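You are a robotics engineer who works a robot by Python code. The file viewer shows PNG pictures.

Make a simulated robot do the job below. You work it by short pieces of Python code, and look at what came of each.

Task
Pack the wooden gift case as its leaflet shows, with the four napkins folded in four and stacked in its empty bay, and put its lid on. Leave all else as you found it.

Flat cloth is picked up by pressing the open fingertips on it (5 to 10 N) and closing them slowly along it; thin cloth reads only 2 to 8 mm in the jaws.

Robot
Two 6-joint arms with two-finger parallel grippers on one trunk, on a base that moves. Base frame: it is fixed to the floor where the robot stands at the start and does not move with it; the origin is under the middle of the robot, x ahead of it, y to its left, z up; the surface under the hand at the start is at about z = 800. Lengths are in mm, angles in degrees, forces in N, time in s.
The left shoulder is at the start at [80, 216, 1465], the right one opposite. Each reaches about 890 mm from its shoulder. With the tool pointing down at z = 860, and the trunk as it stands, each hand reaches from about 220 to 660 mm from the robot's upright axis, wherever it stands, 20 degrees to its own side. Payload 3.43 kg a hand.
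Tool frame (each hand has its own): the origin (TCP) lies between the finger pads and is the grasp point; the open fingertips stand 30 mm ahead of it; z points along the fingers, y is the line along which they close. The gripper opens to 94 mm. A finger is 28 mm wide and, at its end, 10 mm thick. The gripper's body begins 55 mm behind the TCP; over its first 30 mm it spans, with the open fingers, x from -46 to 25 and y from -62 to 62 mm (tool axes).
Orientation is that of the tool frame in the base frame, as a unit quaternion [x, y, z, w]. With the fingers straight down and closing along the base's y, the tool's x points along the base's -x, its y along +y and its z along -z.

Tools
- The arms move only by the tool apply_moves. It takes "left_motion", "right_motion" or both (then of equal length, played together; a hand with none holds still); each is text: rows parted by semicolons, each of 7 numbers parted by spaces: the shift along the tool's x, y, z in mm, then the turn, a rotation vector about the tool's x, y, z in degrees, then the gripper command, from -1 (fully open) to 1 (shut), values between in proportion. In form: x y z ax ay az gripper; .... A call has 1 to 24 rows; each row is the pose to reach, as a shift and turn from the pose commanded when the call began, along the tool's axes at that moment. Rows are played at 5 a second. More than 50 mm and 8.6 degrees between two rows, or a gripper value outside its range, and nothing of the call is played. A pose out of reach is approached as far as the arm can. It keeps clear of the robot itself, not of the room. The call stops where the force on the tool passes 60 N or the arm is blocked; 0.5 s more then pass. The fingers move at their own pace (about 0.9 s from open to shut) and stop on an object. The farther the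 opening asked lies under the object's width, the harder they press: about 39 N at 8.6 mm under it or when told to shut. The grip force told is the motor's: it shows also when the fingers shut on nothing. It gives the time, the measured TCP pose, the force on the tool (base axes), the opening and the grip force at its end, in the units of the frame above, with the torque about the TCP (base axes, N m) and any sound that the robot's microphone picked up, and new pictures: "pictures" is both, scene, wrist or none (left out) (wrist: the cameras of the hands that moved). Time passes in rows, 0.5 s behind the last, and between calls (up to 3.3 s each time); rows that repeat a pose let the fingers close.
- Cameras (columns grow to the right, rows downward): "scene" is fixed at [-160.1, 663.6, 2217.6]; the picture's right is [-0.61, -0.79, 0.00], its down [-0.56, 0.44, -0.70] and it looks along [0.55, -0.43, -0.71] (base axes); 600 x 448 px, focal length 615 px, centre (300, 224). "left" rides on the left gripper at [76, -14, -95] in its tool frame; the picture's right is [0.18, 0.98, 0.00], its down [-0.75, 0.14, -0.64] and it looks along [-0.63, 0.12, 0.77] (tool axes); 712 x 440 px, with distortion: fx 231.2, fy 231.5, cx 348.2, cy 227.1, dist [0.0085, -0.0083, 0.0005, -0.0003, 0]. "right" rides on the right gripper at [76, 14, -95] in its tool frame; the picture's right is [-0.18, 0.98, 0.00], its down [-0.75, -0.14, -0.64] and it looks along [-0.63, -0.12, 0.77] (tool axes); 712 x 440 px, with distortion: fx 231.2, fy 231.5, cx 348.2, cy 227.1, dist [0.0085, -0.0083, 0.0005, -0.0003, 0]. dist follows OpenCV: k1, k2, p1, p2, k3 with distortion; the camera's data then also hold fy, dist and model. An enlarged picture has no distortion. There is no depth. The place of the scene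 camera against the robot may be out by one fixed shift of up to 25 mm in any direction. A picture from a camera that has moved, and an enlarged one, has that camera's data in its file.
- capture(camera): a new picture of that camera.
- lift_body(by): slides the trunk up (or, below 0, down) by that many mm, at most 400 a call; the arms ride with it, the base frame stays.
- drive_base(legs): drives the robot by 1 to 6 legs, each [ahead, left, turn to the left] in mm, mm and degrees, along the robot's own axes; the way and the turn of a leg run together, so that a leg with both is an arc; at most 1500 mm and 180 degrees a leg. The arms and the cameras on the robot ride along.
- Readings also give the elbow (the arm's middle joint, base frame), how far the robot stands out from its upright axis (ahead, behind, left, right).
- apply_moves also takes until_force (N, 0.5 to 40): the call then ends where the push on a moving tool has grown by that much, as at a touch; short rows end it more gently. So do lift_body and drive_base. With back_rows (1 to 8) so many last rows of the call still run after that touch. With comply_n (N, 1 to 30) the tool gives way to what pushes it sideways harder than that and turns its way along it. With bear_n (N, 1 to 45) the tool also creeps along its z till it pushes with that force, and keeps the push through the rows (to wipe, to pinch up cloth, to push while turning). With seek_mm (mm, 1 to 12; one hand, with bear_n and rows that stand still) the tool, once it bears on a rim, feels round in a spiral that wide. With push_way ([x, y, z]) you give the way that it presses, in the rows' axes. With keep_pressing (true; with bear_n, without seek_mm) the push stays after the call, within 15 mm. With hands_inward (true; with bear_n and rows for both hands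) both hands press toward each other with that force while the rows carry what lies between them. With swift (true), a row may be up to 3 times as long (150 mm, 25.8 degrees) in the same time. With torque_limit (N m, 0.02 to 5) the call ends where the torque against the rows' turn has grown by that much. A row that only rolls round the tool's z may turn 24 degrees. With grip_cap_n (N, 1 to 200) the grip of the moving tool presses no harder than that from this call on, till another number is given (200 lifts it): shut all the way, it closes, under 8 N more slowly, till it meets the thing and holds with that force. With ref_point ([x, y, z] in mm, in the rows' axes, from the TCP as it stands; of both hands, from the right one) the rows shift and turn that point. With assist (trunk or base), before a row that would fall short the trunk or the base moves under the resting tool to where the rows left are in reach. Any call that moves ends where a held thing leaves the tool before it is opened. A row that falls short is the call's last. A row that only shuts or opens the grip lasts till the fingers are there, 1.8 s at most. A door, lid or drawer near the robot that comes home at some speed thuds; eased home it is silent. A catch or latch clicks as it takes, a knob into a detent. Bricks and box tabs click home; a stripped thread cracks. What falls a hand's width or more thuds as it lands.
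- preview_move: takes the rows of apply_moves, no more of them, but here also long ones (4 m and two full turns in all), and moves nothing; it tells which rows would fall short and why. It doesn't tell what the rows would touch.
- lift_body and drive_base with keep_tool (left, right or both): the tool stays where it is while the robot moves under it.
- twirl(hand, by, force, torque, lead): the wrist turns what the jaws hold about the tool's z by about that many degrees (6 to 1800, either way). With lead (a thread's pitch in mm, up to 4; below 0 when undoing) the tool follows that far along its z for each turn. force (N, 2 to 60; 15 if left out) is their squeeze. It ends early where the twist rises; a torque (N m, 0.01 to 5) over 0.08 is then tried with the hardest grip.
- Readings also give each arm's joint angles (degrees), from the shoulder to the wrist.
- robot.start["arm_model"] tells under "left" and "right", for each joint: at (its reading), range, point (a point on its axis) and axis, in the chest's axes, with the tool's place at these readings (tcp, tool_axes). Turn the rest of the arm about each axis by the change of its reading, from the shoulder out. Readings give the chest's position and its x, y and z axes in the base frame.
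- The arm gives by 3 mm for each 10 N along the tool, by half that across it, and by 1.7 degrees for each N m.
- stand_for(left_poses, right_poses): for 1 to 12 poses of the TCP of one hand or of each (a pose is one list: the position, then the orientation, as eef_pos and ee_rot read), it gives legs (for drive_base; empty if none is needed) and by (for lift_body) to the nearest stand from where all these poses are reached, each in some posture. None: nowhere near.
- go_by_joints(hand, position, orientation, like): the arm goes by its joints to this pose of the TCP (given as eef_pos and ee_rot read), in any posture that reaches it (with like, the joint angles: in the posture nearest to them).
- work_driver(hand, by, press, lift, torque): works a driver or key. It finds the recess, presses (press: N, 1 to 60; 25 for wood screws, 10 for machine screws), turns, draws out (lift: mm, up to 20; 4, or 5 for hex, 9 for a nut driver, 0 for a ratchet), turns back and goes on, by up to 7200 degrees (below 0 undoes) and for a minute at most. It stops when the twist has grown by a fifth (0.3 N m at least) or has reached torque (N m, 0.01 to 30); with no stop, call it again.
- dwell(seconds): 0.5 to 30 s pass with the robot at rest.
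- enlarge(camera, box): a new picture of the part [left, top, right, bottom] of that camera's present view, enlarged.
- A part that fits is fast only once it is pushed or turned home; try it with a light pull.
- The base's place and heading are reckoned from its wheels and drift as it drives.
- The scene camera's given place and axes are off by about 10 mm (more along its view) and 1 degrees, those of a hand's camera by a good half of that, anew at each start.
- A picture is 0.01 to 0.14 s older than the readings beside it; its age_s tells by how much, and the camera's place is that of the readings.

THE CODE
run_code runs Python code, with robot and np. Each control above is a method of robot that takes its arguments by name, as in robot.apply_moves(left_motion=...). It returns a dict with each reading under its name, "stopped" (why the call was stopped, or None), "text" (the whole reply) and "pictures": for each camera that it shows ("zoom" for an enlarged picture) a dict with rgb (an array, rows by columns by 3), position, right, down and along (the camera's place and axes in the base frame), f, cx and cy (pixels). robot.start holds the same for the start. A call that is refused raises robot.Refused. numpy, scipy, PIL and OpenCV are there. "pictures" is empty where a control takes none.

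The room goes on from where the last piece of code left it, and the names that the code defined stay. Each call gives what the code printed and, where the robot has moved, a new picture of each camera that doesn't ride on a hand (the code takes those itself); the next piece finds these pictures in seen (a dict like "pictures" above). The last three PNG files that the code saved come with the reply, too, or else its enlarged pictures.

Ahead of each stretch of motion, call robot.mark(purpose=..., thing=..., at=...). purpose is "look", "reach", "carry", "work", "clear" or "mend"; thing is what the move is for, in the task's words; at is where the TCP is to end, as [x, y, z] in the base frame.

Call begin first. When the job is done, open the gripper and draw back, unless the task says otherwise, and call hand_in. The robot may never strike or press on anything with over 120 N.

Request:
begin()

```text
The code runs in /workdir/runs/start0.
time_s: 0.0
left_eef_pos: [515.1, 62.8, 1030.8]
left_ee_rot: [-0.001, 1.0, 0.0, -0.001]
left_force: [0.0, 0.0, 0.0]
left_moment: [0.0, 0.0, 0.0]
left_opening: 94.1
left_grasp_force: 0.1
left_joint angles: [-19.4, 19.8, 0.0, 95.1, 0.0, -114.9, 19.4]
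left_elbow: [228.0, 163.0, 1135.9]
right_eef_pos: [372.9, -334.1, 966.7]
right_ee_rot: [0.0, 1.0, 0.0, 0.0]
right_force: [0.0, 0.0, 0.0]
right_moment: [0.0, 0.0, 0.0]
right_opening: 94.1
right_grasp_force: 0.1
right_joint angles: [22.0, -5.2, 0.0, 114.7, 0.0, -109.5, -22.0]
right_elbow: [84.0, -217.0, 1101.0]
trunk travel left (down, up): [-796.0, 44.0]
robot x, y, heading: [-3.4, -0.7, 0.1]
stands out: [560.0, 330.0, 300.0, 400.0]
chest position: [0.3, -0.1, 1464.9]
chest axes: [[1.0, 0.0, -0.0002], [0.0, 1.0, 0.0001], [0.0002, -0.0001, 1.0]]
at 0 s; pictures: scene
```

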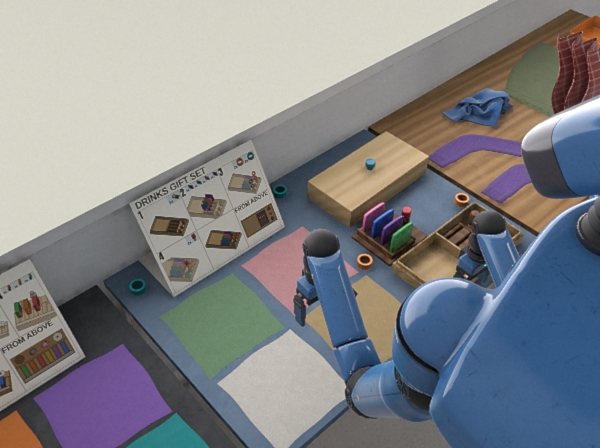

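```python
from PIL import Image
import json
def save(p,name,scale=1):
    im=Image.fromarray(p['rgb'])
    if scale!=1: im=im.resize((int(im.width*scale),int(im.height*scale)),Image.LANCZOS)
    im.save(name)
r=robot.enlarge(camera='scene',box=[125,135,295,300]); print(r['text']); save(r['pictures']['zoom'],'a.png')
r=robot.enlarge(camera='scene',box=[330,160,530,310]); save(r['pictures']['zoom'],'b.png')
print(r['pictures']['zoom']['rgb'].shape)
print(robot.start.keys())
print(robot.start['arm_model'])
```

```text
2.72 times; it has an f, cx and cy of its own
(448, 600, 3)
dict_keys(['stopped', 'text', 'time_s', 'left_eef_pos', 'left_ee_rot', 'left_force', 'left_moment', 'left_opening', 'left_grasp_force', 'left_joint angles', 'left_elbow', 'right_eef_pos', 'right_ee_rot', 'right_force', 'right_moment', 'right_opening', 'right_grasp_force', 'right_joint angles', 'right_elbow', 'trunk travel left (down, up)', 'robot x, y, heading', 'stands out', 'chest position', 'chest axes', 'pictures', 'arm_model'])
{'left': {'at': [-19.35, 19.75, 0.0, 95.05, 0.0, -114.86, 19.43], 'range': [[-107.0, 107.0], [-66.0, 124.0], [0.0, 0.0], [2.0, 147.0], [-164.0, 164.0], [-115.0, 115.0], [-172.0, 172.0]], 'point': [[79.7, 215.7, 102.1], [79.7, 215.7, 0.2], [114.4, 203.5, -102.1], [228.2, 163.5, -328.4], [329.9, 127.8, -319.3], [514.8, 62.9, -228.7], [514.8, 62.9, -298.7]], 'axis': [[-0.0002, 0.0001, 1.0], [-0.3314, -0.9435, 0.0], [0.0, 0.0, 0.0], [-0.3314, -0.9435, 0.0], [-0.8564, 0.3008, -0.4197], [-0.3314, -0.9435, -0.0001], [0.0007, -0.0003, 1.0]], 'slides': [False, False, False, False, False, False, False], 'tcp': [514.7, 62.9, -433.7], 'tool_axes': [[-1.0, -0.0013, 0.0007], [-0.0013, 1.0, 0.0003], [-0.0007, 0.0003, -1.0]]}, 'right': {'at': [22.01, -5.2, 0.0, 114.71, -0.03, -109.48, -22.02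], 'range': [[-107.0, 107.0], [-66.0, 124.0], [0.0, 0.0], [2.0, 147.0], [-164.0, 164.0], [-115.0, 115.0], [-172.0, 172.0]], 'point': [[79.7, -215.5, 102.1], [79.7, -215.6, 0.2], [70.6, -211.9, -108.0], [83.5, -217.1, -364.1], [183.7, -257.6, -365.0], [372.4, -333.9, -292.8], [372.5, -333.9, -362.8]], 'axis': [[0.0002, -0.0001, -1.0], [-0.3748, -0.9271, 0.0], [0.0, 0.0, 0.0], [-0.3748, -0.9271, 0.0], [0.8738, -0.3533, 0.3342], [-0.375, -0.927, 0.0004], [0.0006, -0.0007, -1.0]], 'slides': [False, False, False, False, False, False, False], 'tcp': [372.6, -334.0, -497.8], 'tool_axes': [[-1.0, 0.0, -0.0006], [0.0, 1.0, -0.0007], [0.0006, -0.0007, -1.0]]}}
at 0 s; pictures: a.png, b.png
```

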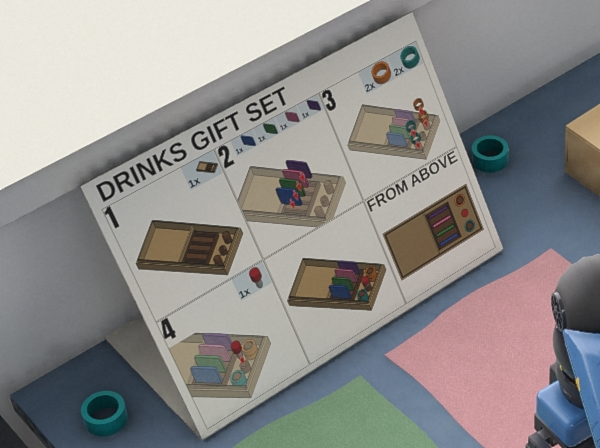

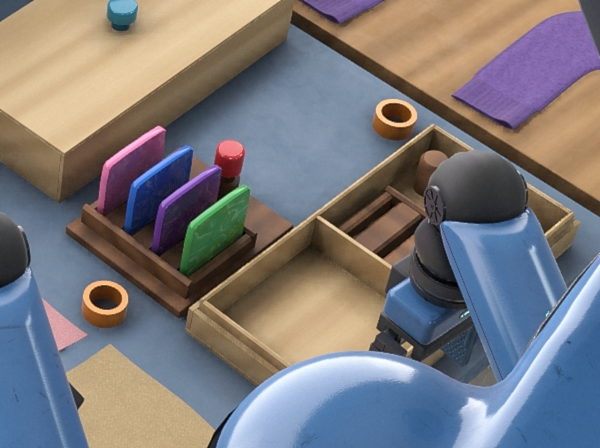

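```python
rl=robot.capture(camera='left'); rr=robot.capture(camera='right')
L0=rl['pictures']['left']; R0=rr['pictures']['right']
print({k:v for k,v in L0.items() if k!='rgb'})
print({k:v for k,v in R0.items() if k!='rgb'})
S0=robot.capture(camera='scene')['pictures']['scene']
print({k:v for k,v in S0.items() if k!='rgb'})
save(L0,'l.png',2); save(R0,'r.png',2); save(S0,'s.png',2.5)
```

```text
{'position': array([ 439.8,   48.8, 1126.3]), 'right': array([-1.855e-01,  9.827e-01,  9.000e-04]), 'down': array([0.7541, 0.1418, 0.6413]), 'along': array([ 0.63  ,  0.1197, -0.7673]), 'f': 231.2, 'cx': 348.2, 'cy': 227.1, 'fy': 231.5, 'dist': array([ 0.0085, -0.0083,  0.0005, -0.0003,  0.    ]), 'model': 'radial', 'age_s': 0.044}
{'position': array([ 297.3, -320.4, 1060.9]), 'right': array([ 1.840e-01,  9.829e-01, -2.000e-04]), 'down': array([ 0.7537, -0.1409,  0.642 ]), 'along': array([ 0.631 , -0.1183, -0.7667]), 'f': 231.2, 'cx': 348.2, 'cy': 227.1, 'fy': 231.5, 'dist': array([ 0.0085, -0.0083,  0.0005, -0.0003,  0.    ]), 'model': 'radial', 'age_s': 0.032}
{'position': array([-160.1,  663.6, 2217.6]), 'right': array([-0.6145, -0.7889,  0.    ]), 'down': array([-0.5618,  0.4376, -0.7021]), 'along': array([ 0.5539, -0.4314, -0.7121]), 'f': 615.4, 'cx': 300.0, 'cy': 224.0, 'age_s': 0.018}
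at 0 s; pictures: l.png, r.png, s.png
```

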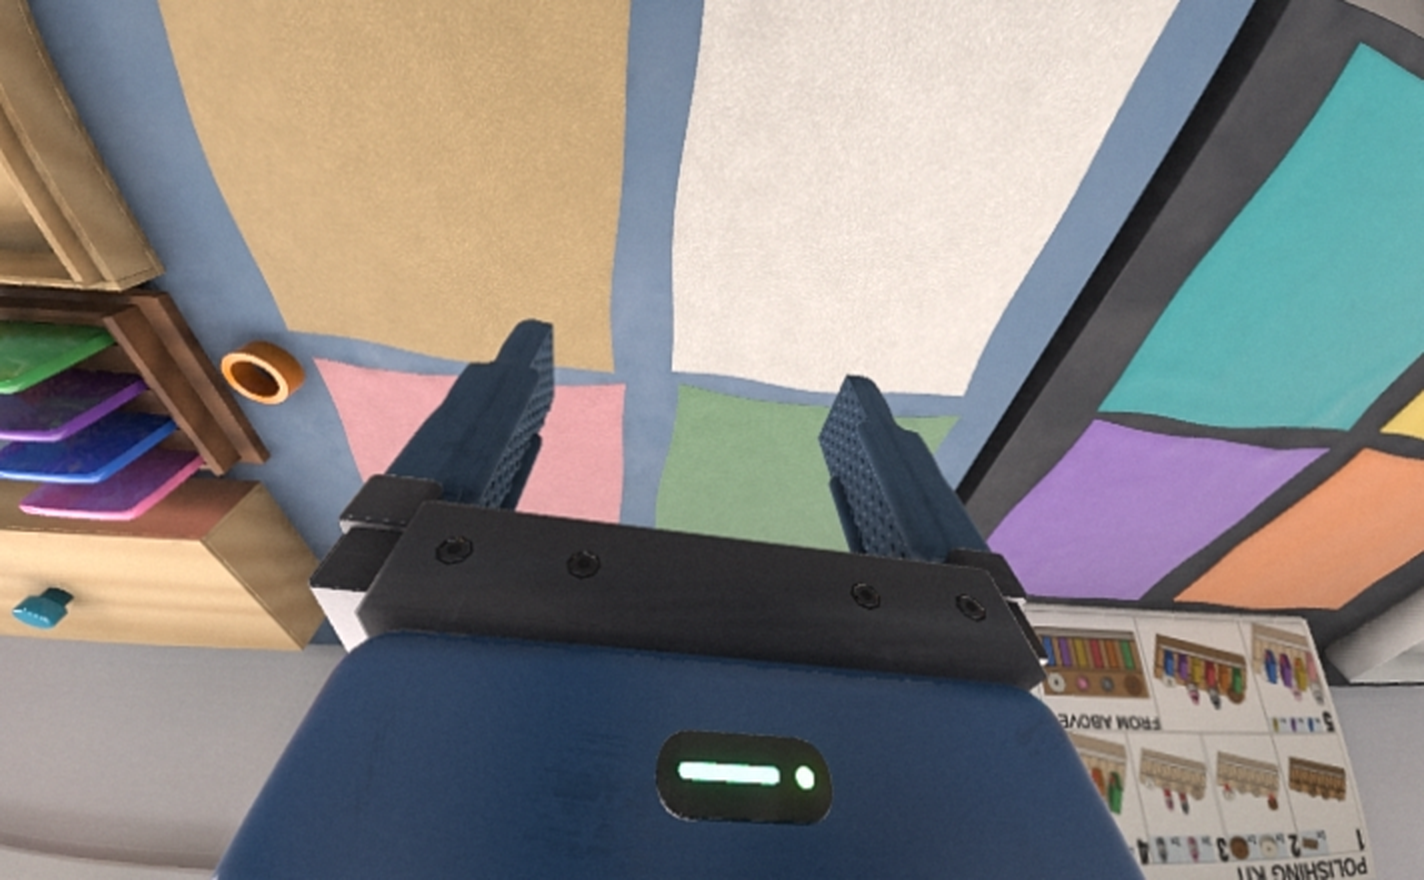

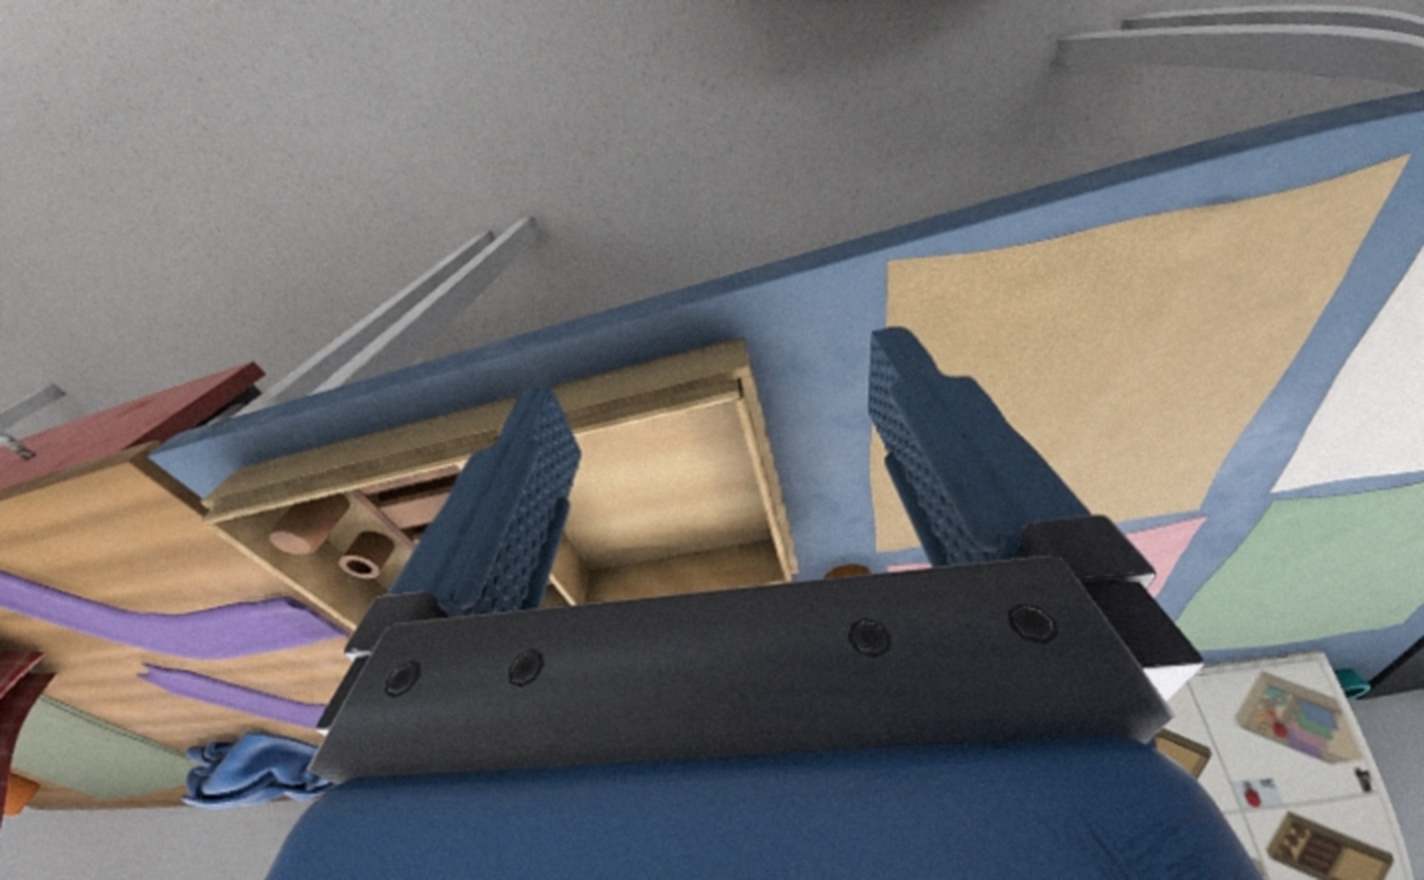

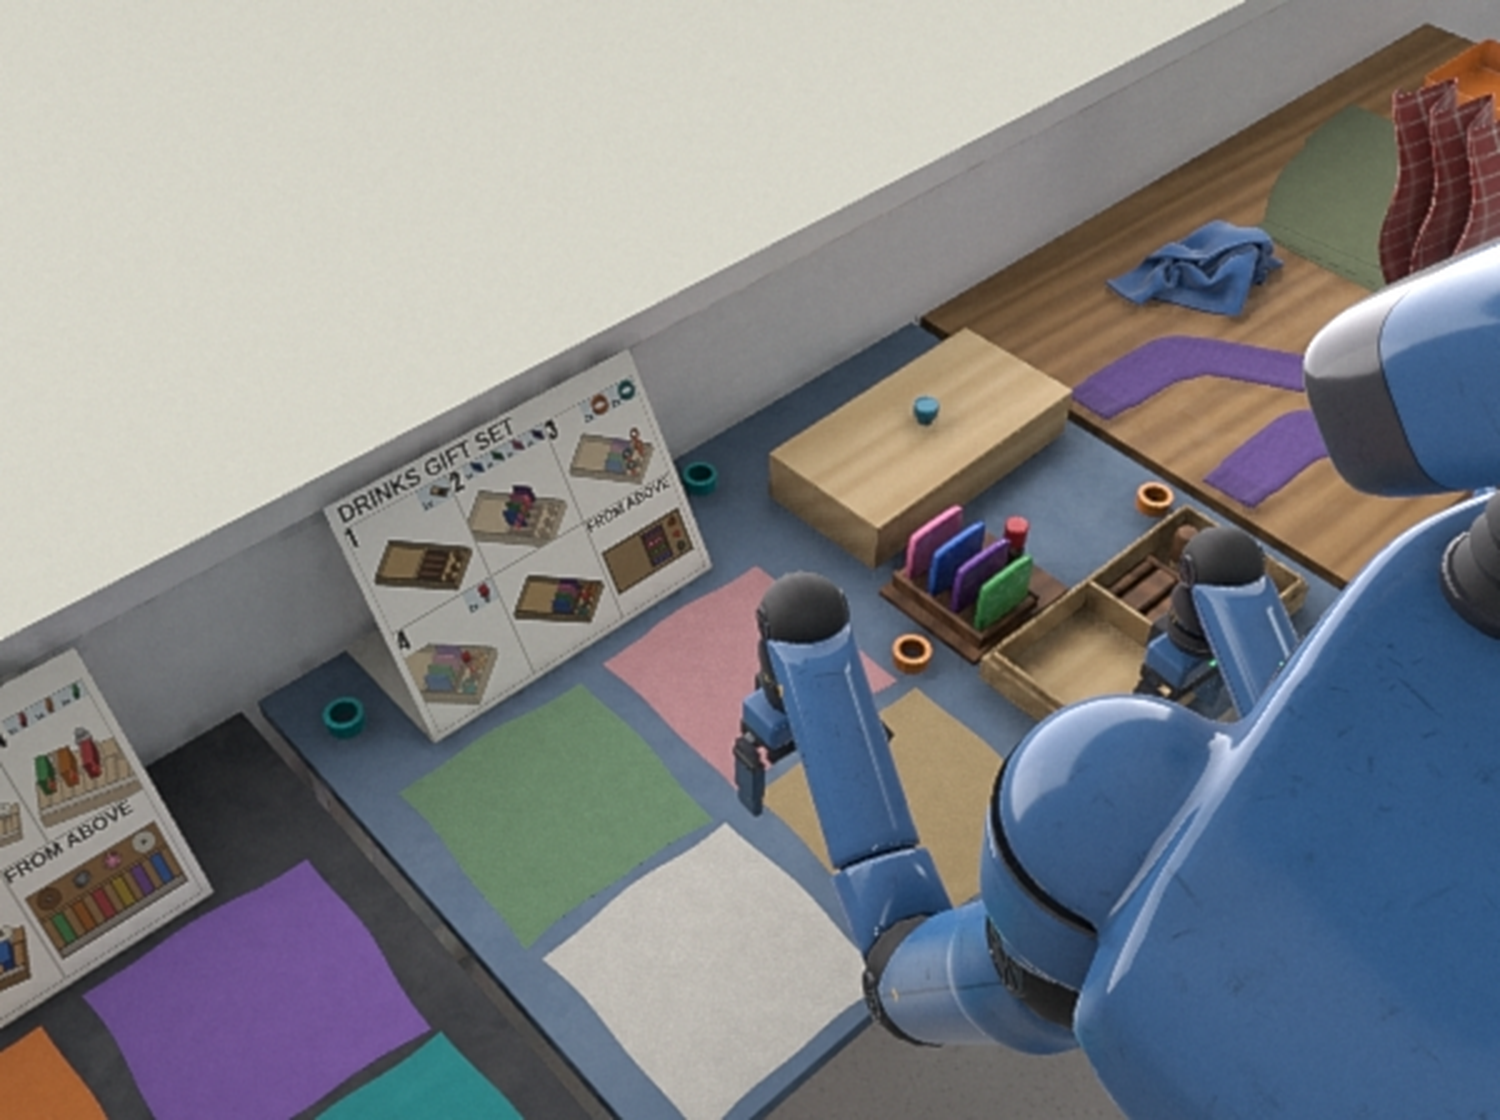

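```python
def zoom(cam,box,name=None,scale=1):
    r=robot.enlarge(camera=cam,box=[float(b) for b in box]); p=r['pictures']['zoom']
    if name: save(p,name,scale)
    return p
z=zoom('scene',[168,165,228,225],'a.png',2)
z=zoom('scene',[222,145,282,205],'b.png',2)
z=zoom('scene',[200,195,284,255],'c.png',2)
```

```text
at 0 s; pictures: a.png, b.png, c.png
```

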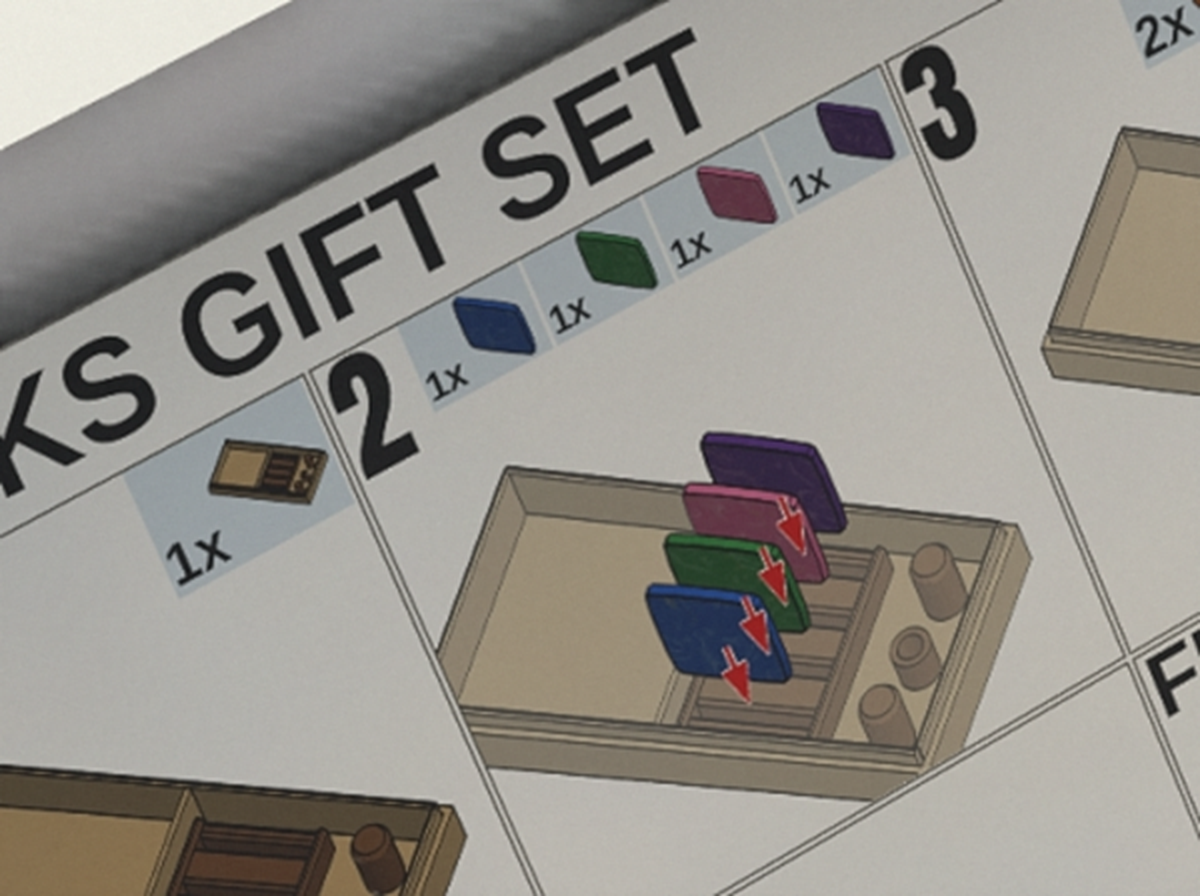

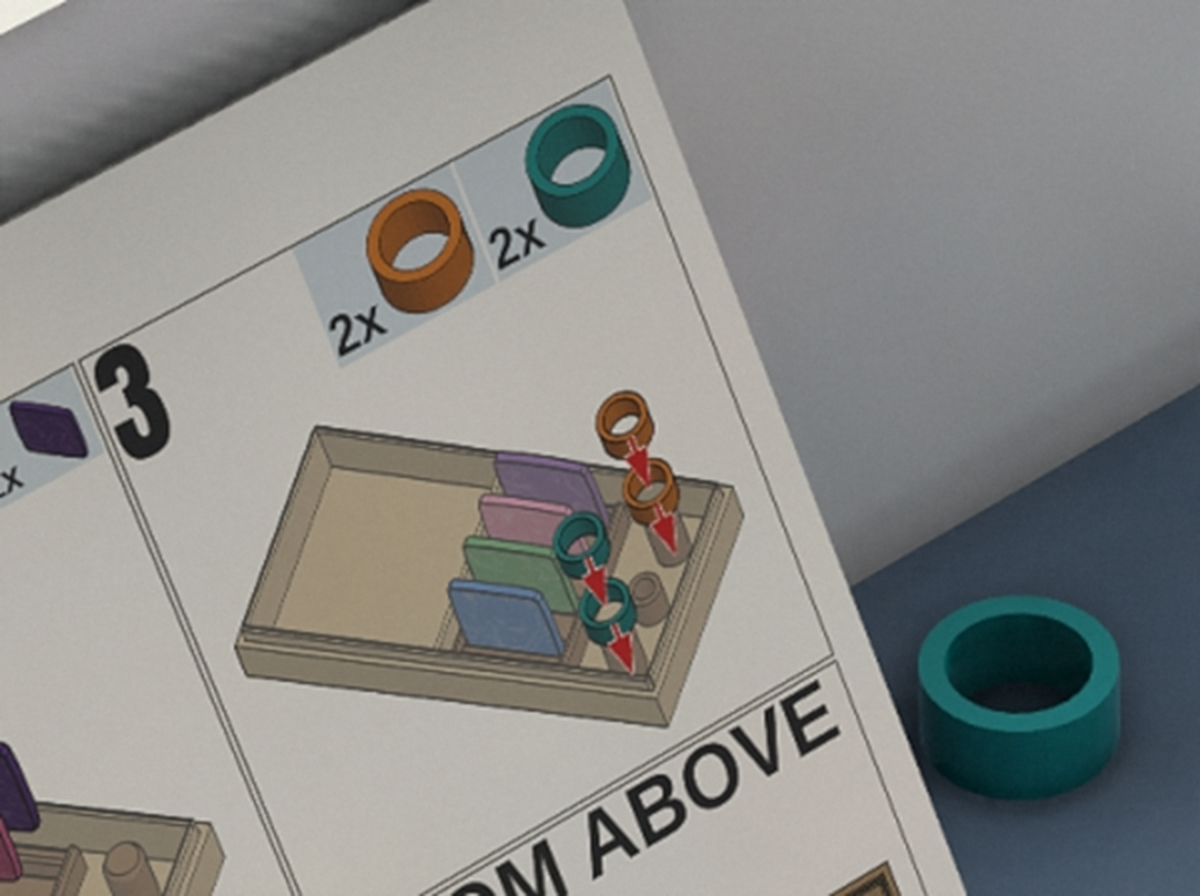

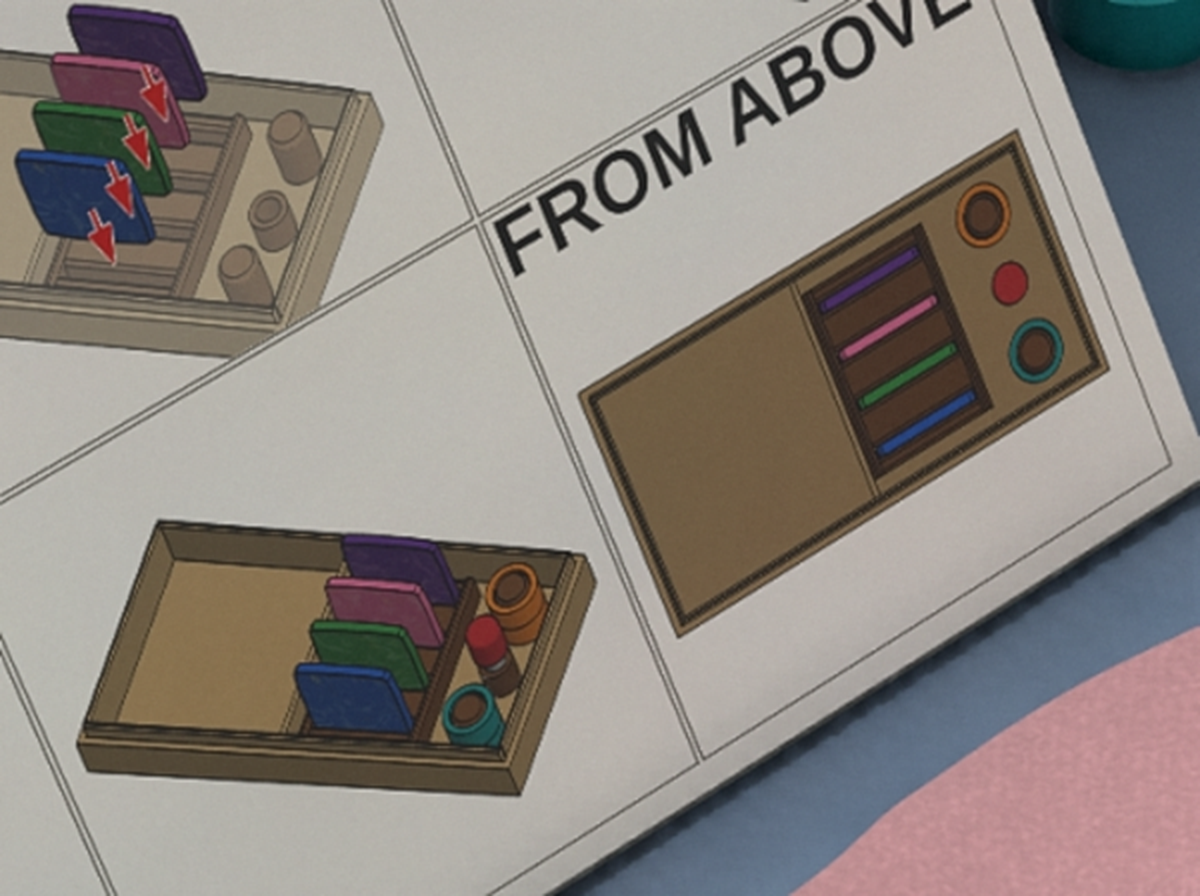

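```python
z=zoom('scene',[150,225,230,290],'a.png',2)
z=zoom('scene',[345,190,435,270],'b.png',2)
z=zoom('scene',[420,185,530,270],'c.png',2)
```

```text
at 0 s; pictures: a.png, b.png, c.png
```

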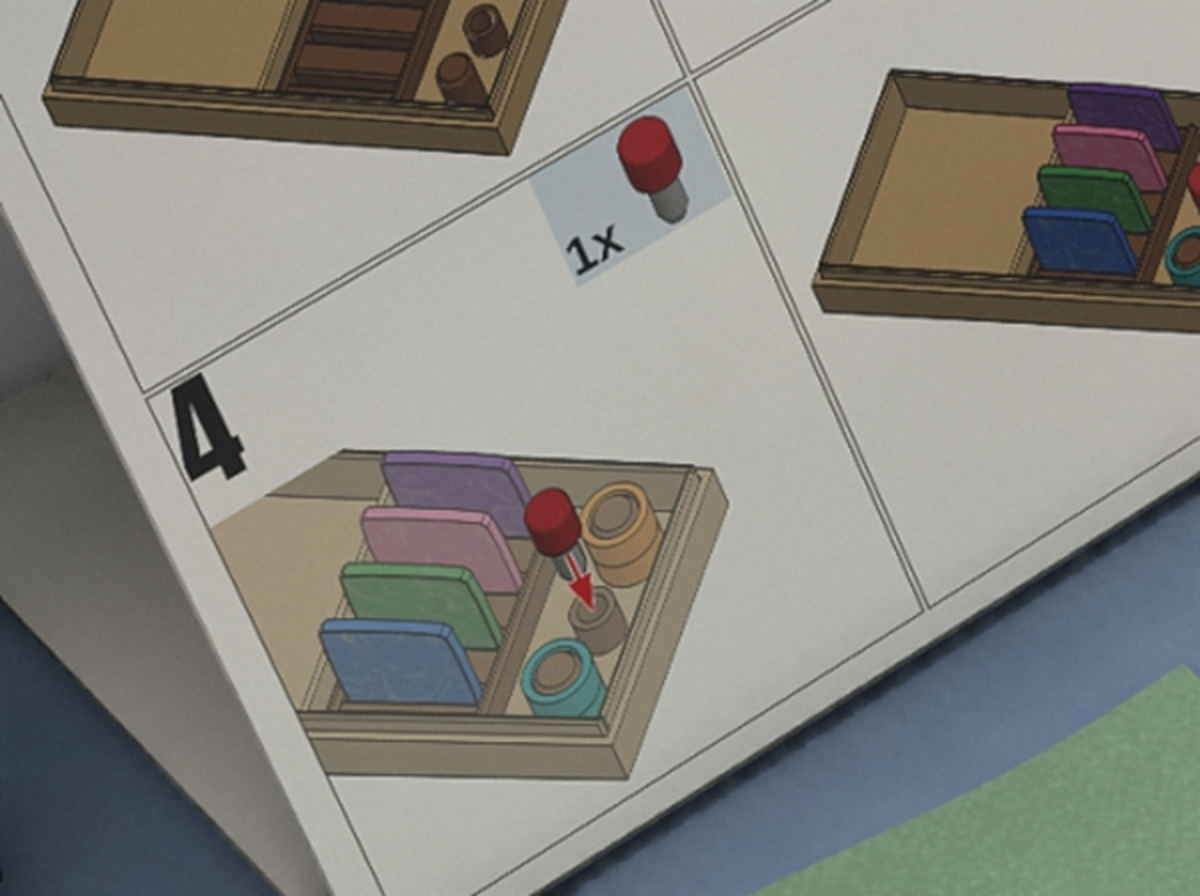

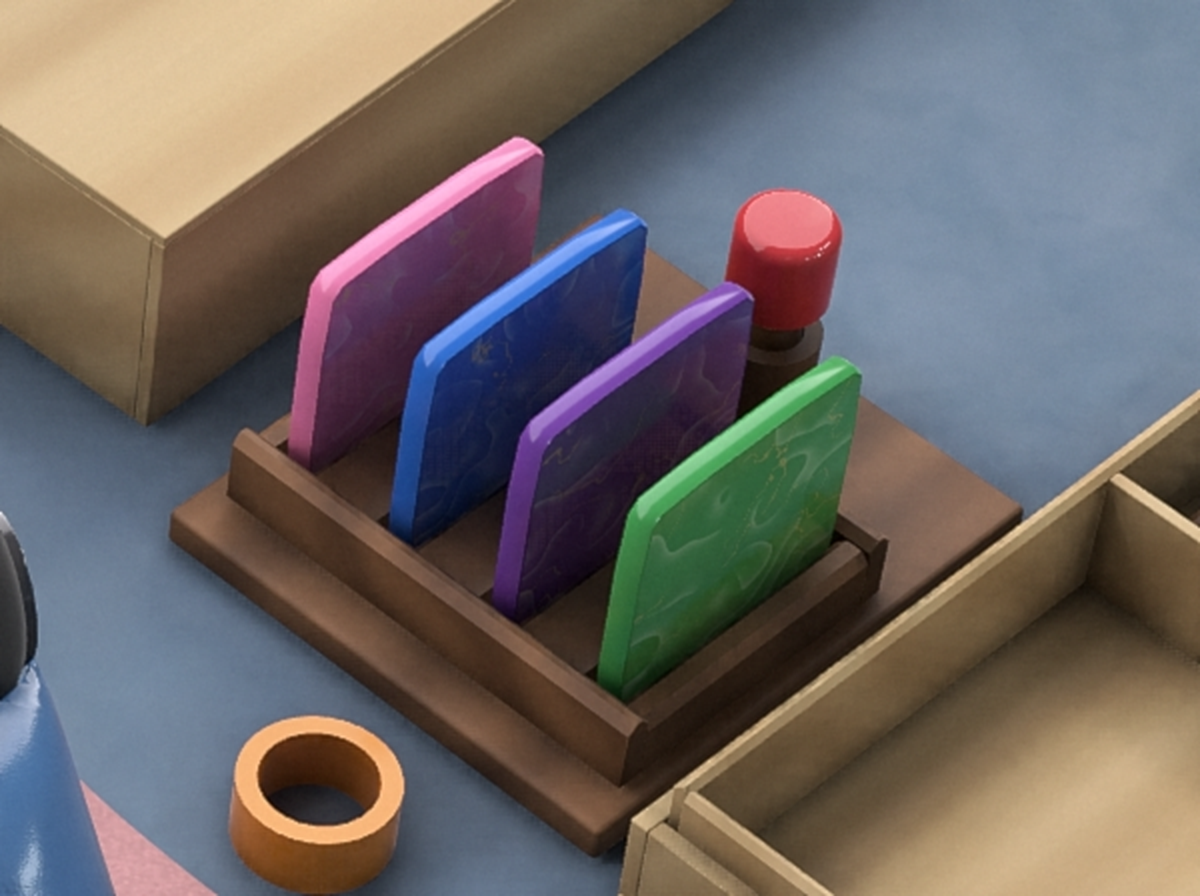

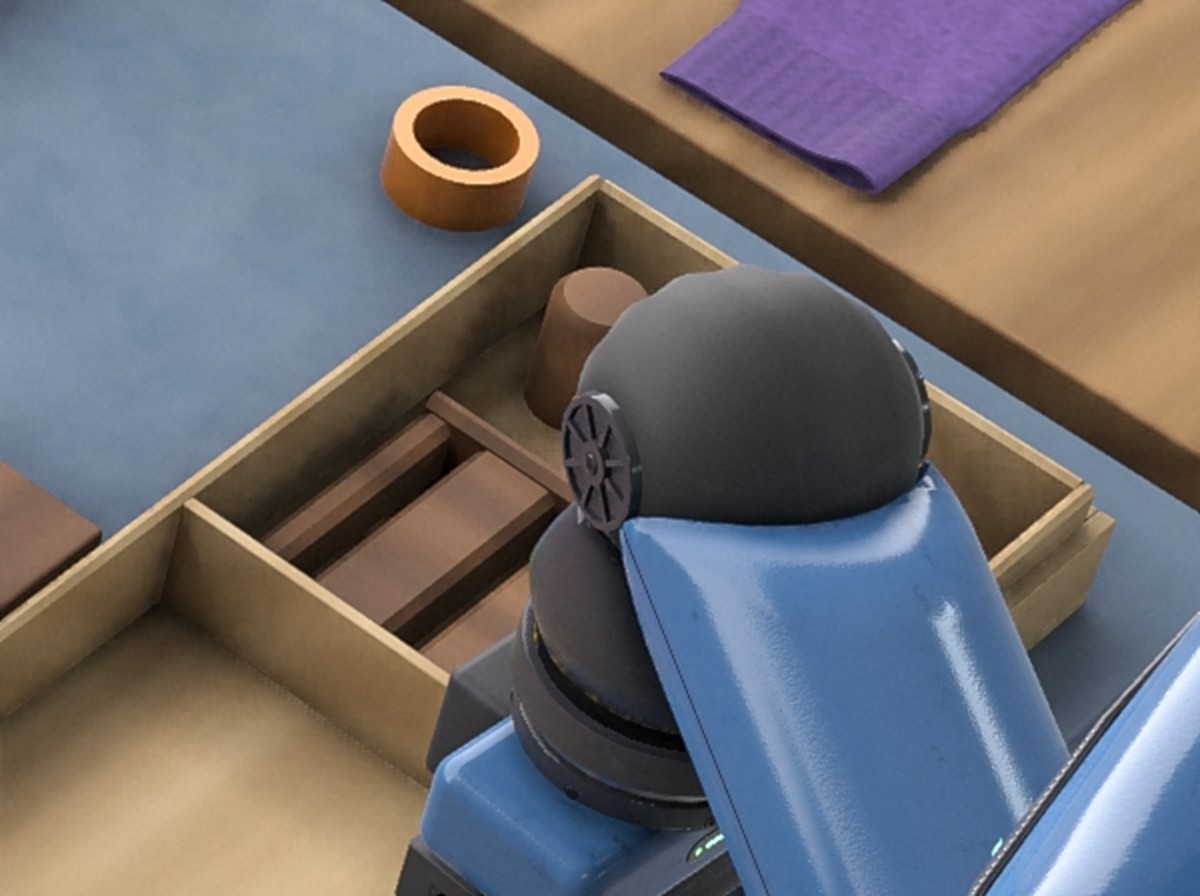

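```python
import cv2
from scipy.spatial.transform import Rotation as Rot
from PIL import ImageDraw
np.set_printoptions(precision=1,suppress=True,linewidth=150)
def ray(p,u,v):
    fy=p.get('fy',p['f'])
    if p.get('dist') is not None:
        K=np.array([[p['f'],0,p['cx']],[0,fy,p['cy']],[0,0,1.]])
        x,y=cv2.undistortPoints(np.array([[[u,v]]],float),K,np.array(p['dist']))[0,0]
    else: x,y=(u-p['cx'])/p['f'],(v-p['cy'])/fy
    d=x*np.array(p['right'])+y*np.array(p['down'])+np.array(p['along'])
    return np.array(p['position'],float),d/np.linalg.norm(d)
def onz(p,u,v,z):
    o,d=ray(p,u,v); return o+d*(z-o[2])/d[2]
def proj(p,P):
    P=np.asarray(P,float); q=P-np.array(p['position'])
    X=q@np.array(p['right']);Y=q@np.array(p['down']);Z=q@np.array(p['along'])
    Zs=np.where(Z>1,Z,1e-3)
    x=X/Zs;y=Y/Zs
    if p.get('dist') is not None:
        k1,k2,p1,p2,k3=p['dist']; r2=np.minimum(x*x+y*y,4.5); g=1+k1*r2+k2*r2*r2+k3*r2**3
        x,y=x*g+2*p1*x*y+p2*(r2+2*x*x),y*g+p1*(r2+2*y*y)+2*p2*x*y
    return np.stack([p['f']*x+p['cx'],p.get('fy',p['f'])*y+p['cy']],-1)
def tri(obs):
    A=np.zeros((3,3));b=np.zeros(3);rs=[]
    for p,u,v in obs:
        o,d=ray(p,u,v);M=np.eye(3)-np.outer(d,d);A+=M;b+=M@o;rs.append((o,M))
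    P=np.linalg.solve(A,b)
    return P,[round(float(np.linalg.norm(M@(P-o))),1) for o,M in rs]
def ortho(p,z,xr,yr,s=1.5,name=None,grid=50,marks=[],off=0.5):
    # image up = +x, left = +y
    xs=xr[1]-np.arange(int((xr[1]-xr[0])*s))/s; ys=yr[1]-np.arange(int((yr[1]-yr[0])*s))/s
    X,Y=np.meshgrid(xs,ys,indexing='ij')
    uv=(proj(p,np.stack([X,Y,np.full_like(X,z)],-1))-off).astype(np.float32)
    im=cv2.remap(p['rgb'],uv[...,0],uv[...,1],cv2.INTER_CUBIC)
    if name:
        I=Image.fromarray(im);D=ImageDraw.Draw(I,'RGBA')
        if grid:
            for x in range(int(np.ceil(xr[0]/grid)*grid),int(xr[1]),grid):
                r=(xr[1]-x)*s;D.line([(0,r),(I.width,r)],fill=(255,255,255,70));D.text((2,r),str(x),fill=(255,255,0,255))
            for y in range(int(np.ceil(yr[0]/grid)*grid),int(yr[1]),grid):
                c=(yr[1]-y)*s;D.line([(c,0),(c,I.height)],fill=(255,255,255,70));D.text((c+2,2),str(y),fill=(255,255,0,255))
        for m in marks:
            c=(yr[1]-m[1])*s;r=(xr[1]-m[0])*s;D.line([(c-5,r),(c+5,r)],fill=(255,0,0,255));D.line([(c,r-5),(c,r+5)],fill=(255,0,0,255))
        I.save(name)
    return im
ortho(S0,800,(200,1150),(-750,550),1.1,'a.png');ortho(L0,800,(200,1150),(-750,550),1.1,'b.png');ortho(R0,800,(200,1150),(-750,550),1.1,'c.png');
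```

```text
at 0 s; pictures: a.png, b.png, c.png
```

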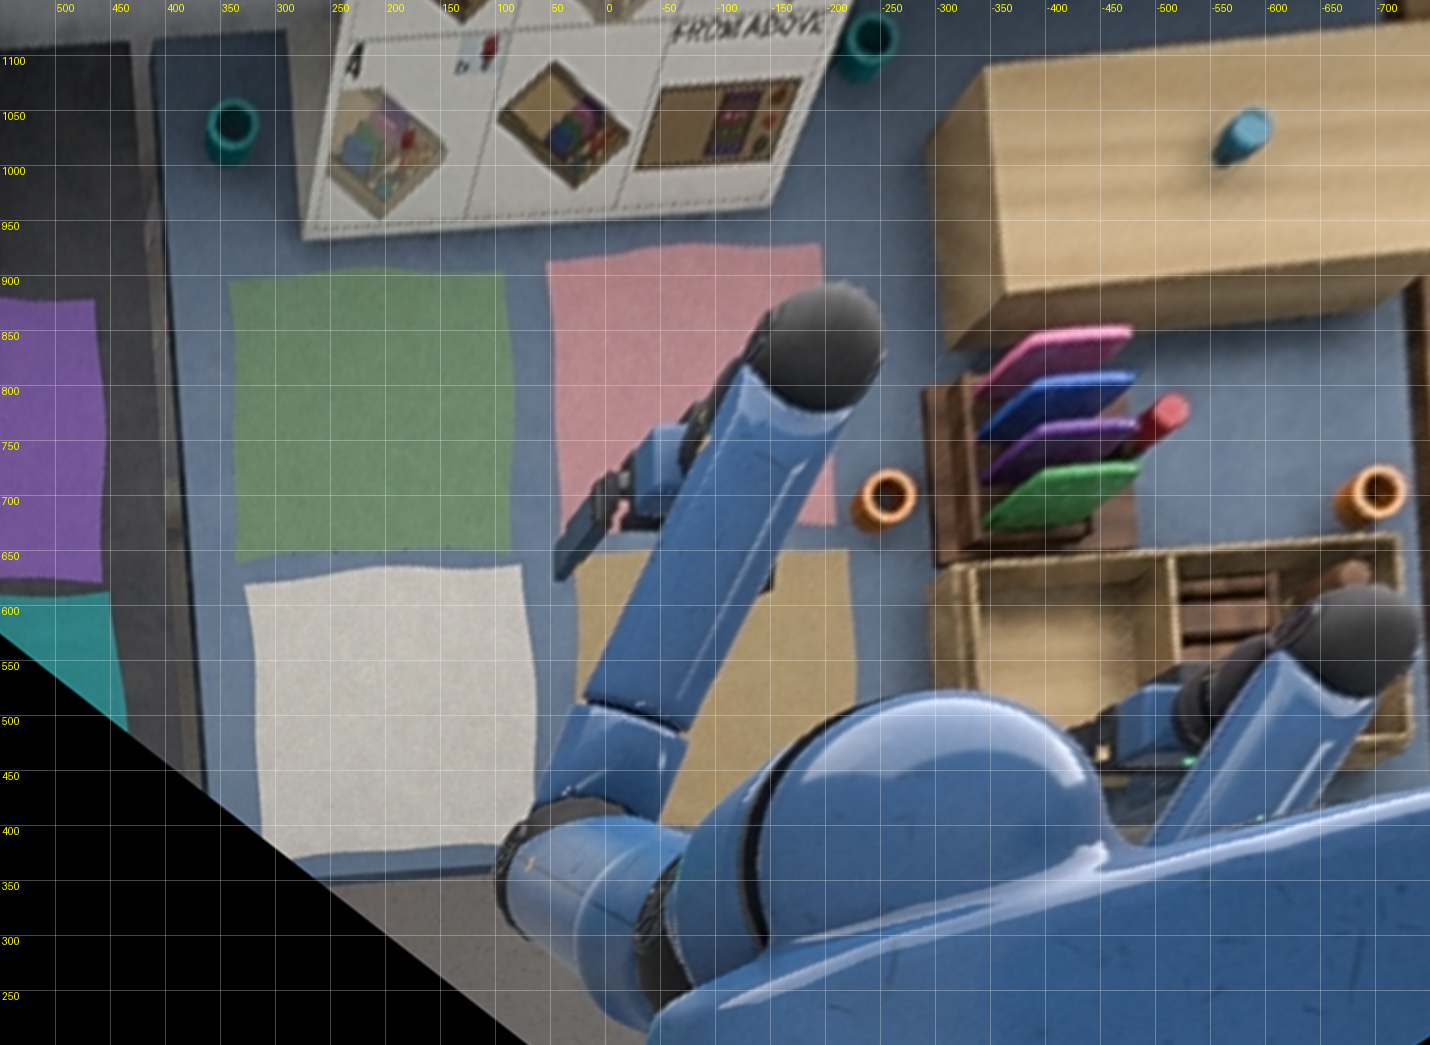

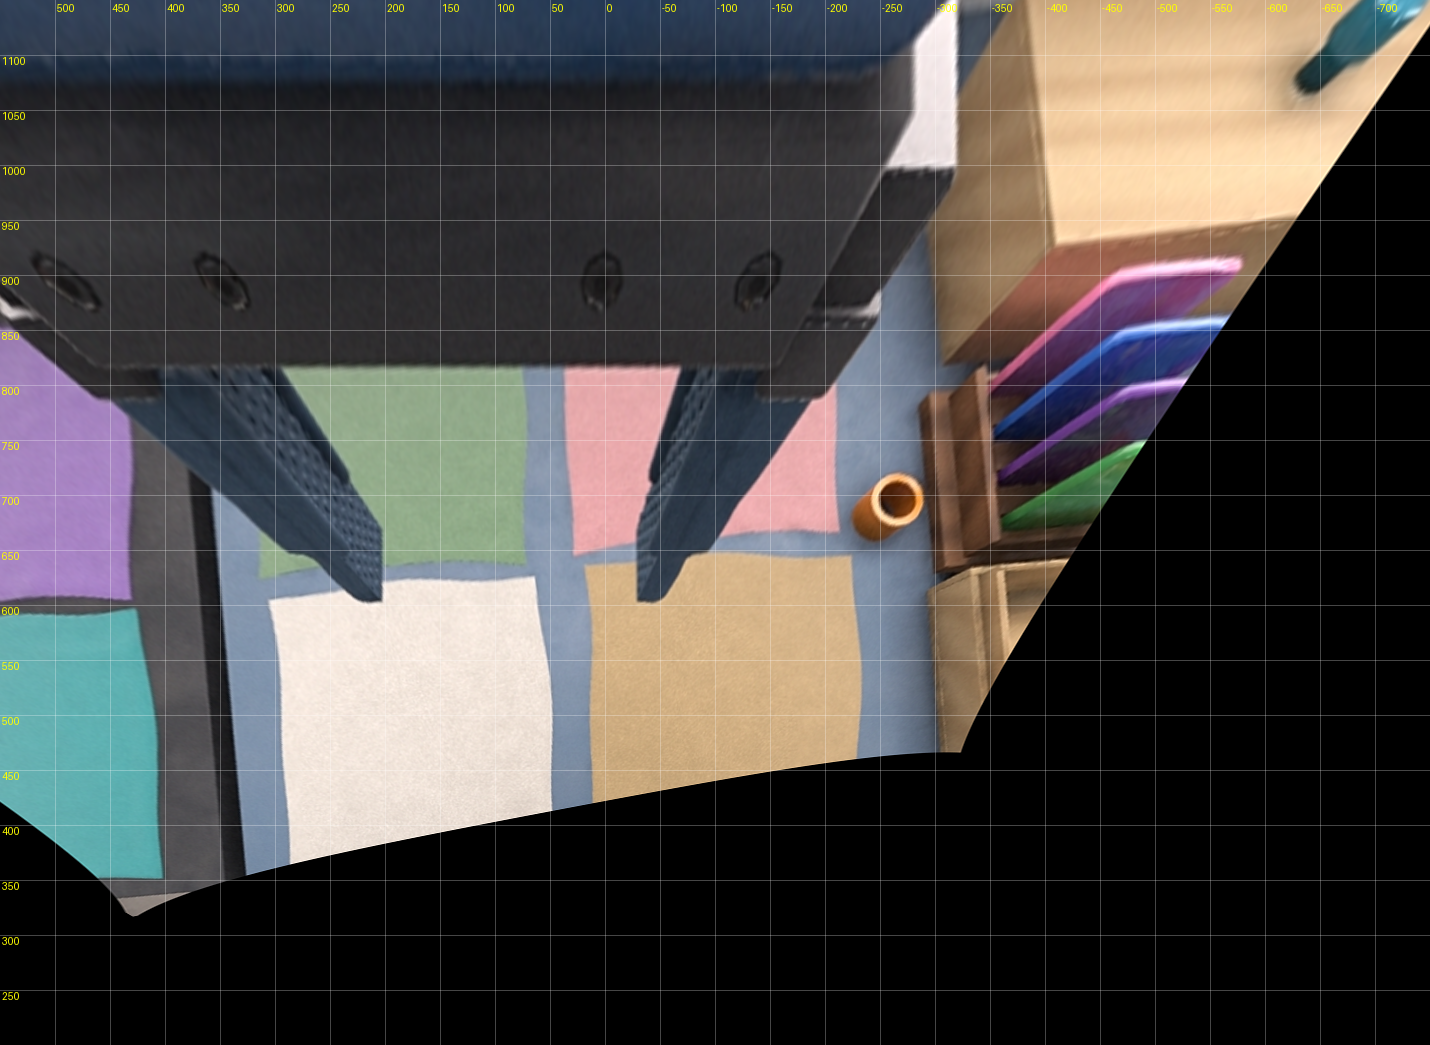

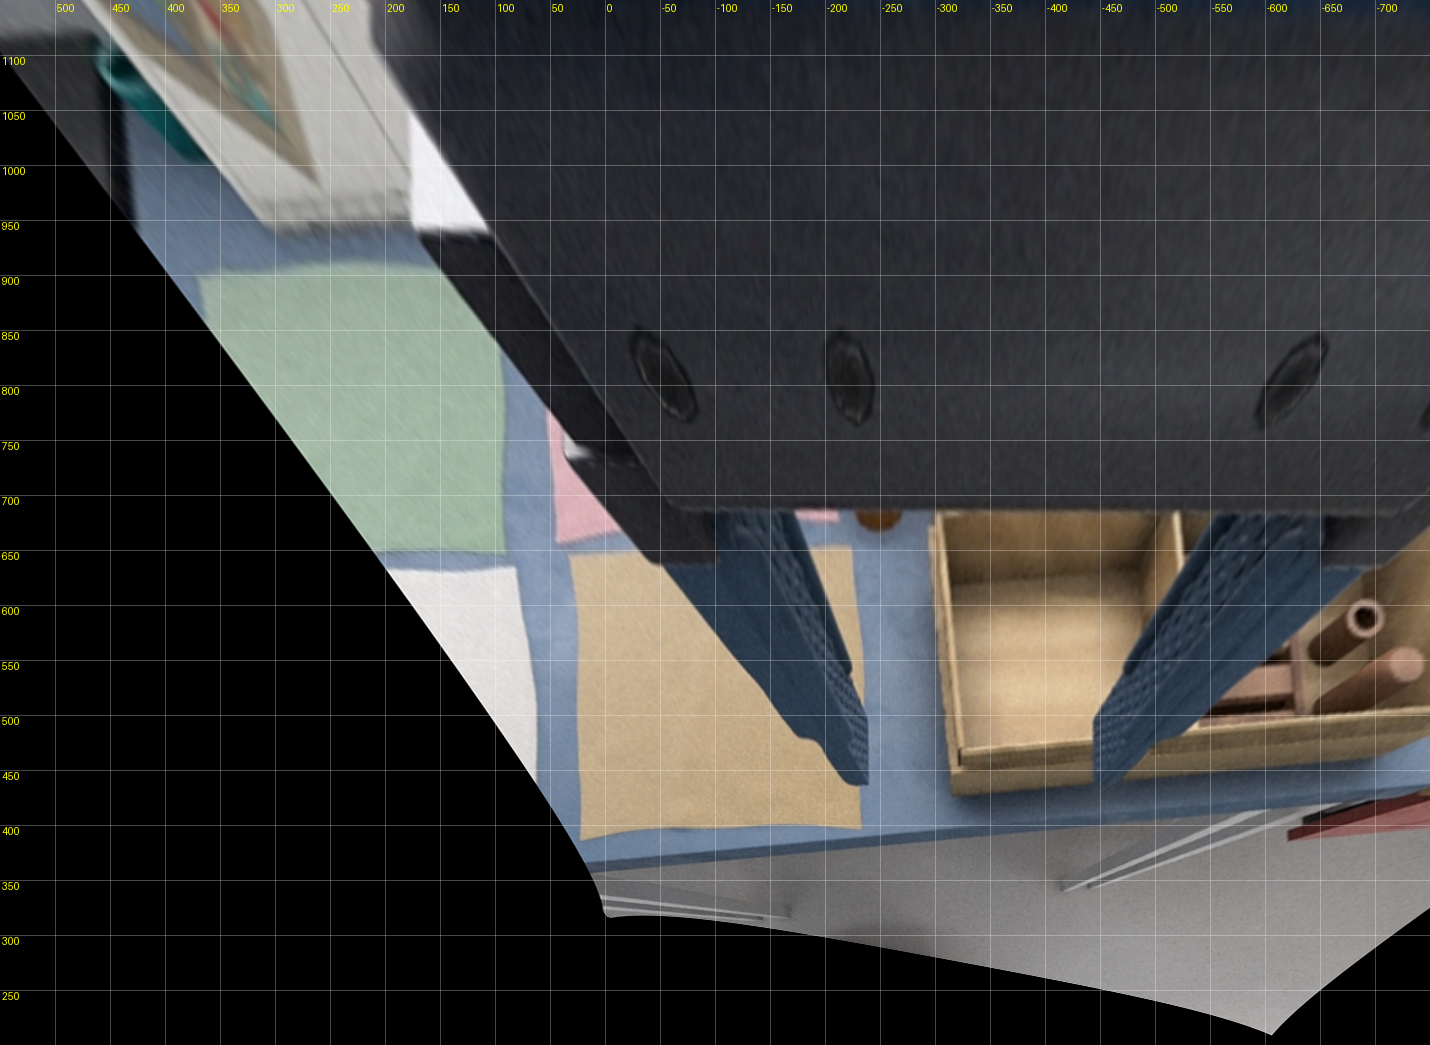

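```python
print(onz(R0,267,109,0),onz(R0,530,25,0),onz(R0,563,12,0))
AM=robot.start['arm_model']
def fk(hand,q,full=False):
    m=AM[hand];R=np.eye(3);t=np.zeros(3);pts=[]
    for i in range(7):
        a=np.array(m['axis'][i]);p=np.array(m['point'][i])
        pts.append(R@p+t)
        if np.linalg.norm(a)<.5: continue
        Ri=Rot.from_rotvec(a/np.linalg.norm(a)*np.radians(q[i]-m['at'][i])).as_matrix()
        t=t+R@(p-Ri@p);R=R@Ri
    P=R@np.array(m['tcp'])+t;Rt=R@np.array(m['tool_axes']).T
    return (P,Rt,pts) if full else (P,Rt)
def Rdown(yaw=0,tilt=0,tdir=0):
    # yaw about base z from the start orientation; tilt: fingers point toward horizontal direction tdir
    R=Rot.from_euler('z',yaw,degrees=True)*Rot.from_quat([0,1,0,0])
    ax=np.array([np.sin(np.radians(tdir)),-np.cos(np.radians(tdir)),0])
    return Rot.from_rotvec(ax*np.radians(tilt))*R
def pose(p,R): return [float(x) for x in p]+[float(x) for x in R.as_quat()]
print(Rdown(0,30,0).as_matrix())
for nm,ps in {'teal2':[pose([1095,-232,835],Rdown(0))],'teal2 t30':[pose([1085,-232,835],Rdown(0,30))],'teal2 t45':[pose([1080,-232,835],Rdown(0,45))],'teal2 t60':[pose([1080,-232,835],Rdown(0,60))],'lid':[pose([945,-500,900],Rdown(0))],
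  'coast':[pose([800,-380,880],Rdown(90)),pose([800,-380,970],Rdown(90)),pose([480,-540,870],Rdown(90)),pose([480,-540,970],Rdown(90))]}.items():
    r=robot.stand_for(right_poses=ps);print(nm,r['text'])
```

```text
[ 474.4 -699.7    0. ] [388.4 303.9   0. ] [370.3 406.5   0. ]
[[-0.9  0.   0.5]
 [ 0.   1.   0. ]
 [-0.5  0.  -0.9]]
teal2 legs: None
by: None
teal2 t30 legs: [[225.0, -300.0, 0.0], [0.0, 0.0, 60.0]]
by: -400.0
teal2 t45 legs: [[225.0, -150.0, 0.0], [0.0, 0.0, 30.0]]
by: -400.0
teal2 t60 legs: [[225.0, -75.0, 0.0], [0.0, 0.0, 15.0]]
by: -500.0
lid legs: [[225.0, -225.0, 0.0], [0.0, 0.0, 30.0]]
by: -200.0
coast legs: [[225.0, -75.0, 0.0], [0.0, 0.0, 15.0]]
by: 0.0
at 0 s; pictures: scene
```

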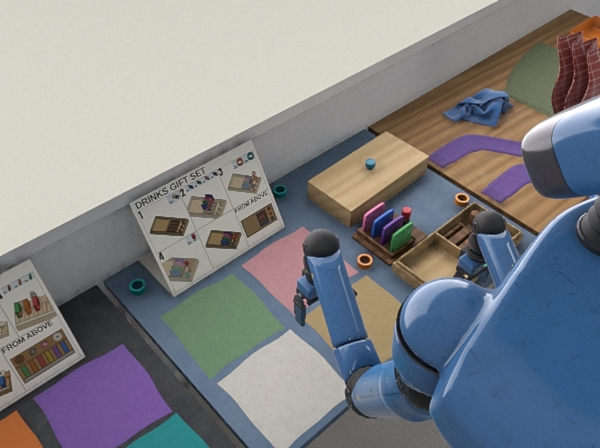

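```python
zl=zoom('scene',[236,198,282,242],'a.png',2)
zr=zoom('scene',[300,120,440,235],'b.png',2)
zc=zoom('right',[90,160,410,320],'c.png',2)
```

```text
at 0 s; pictures: a.png, b.png, c.png
```

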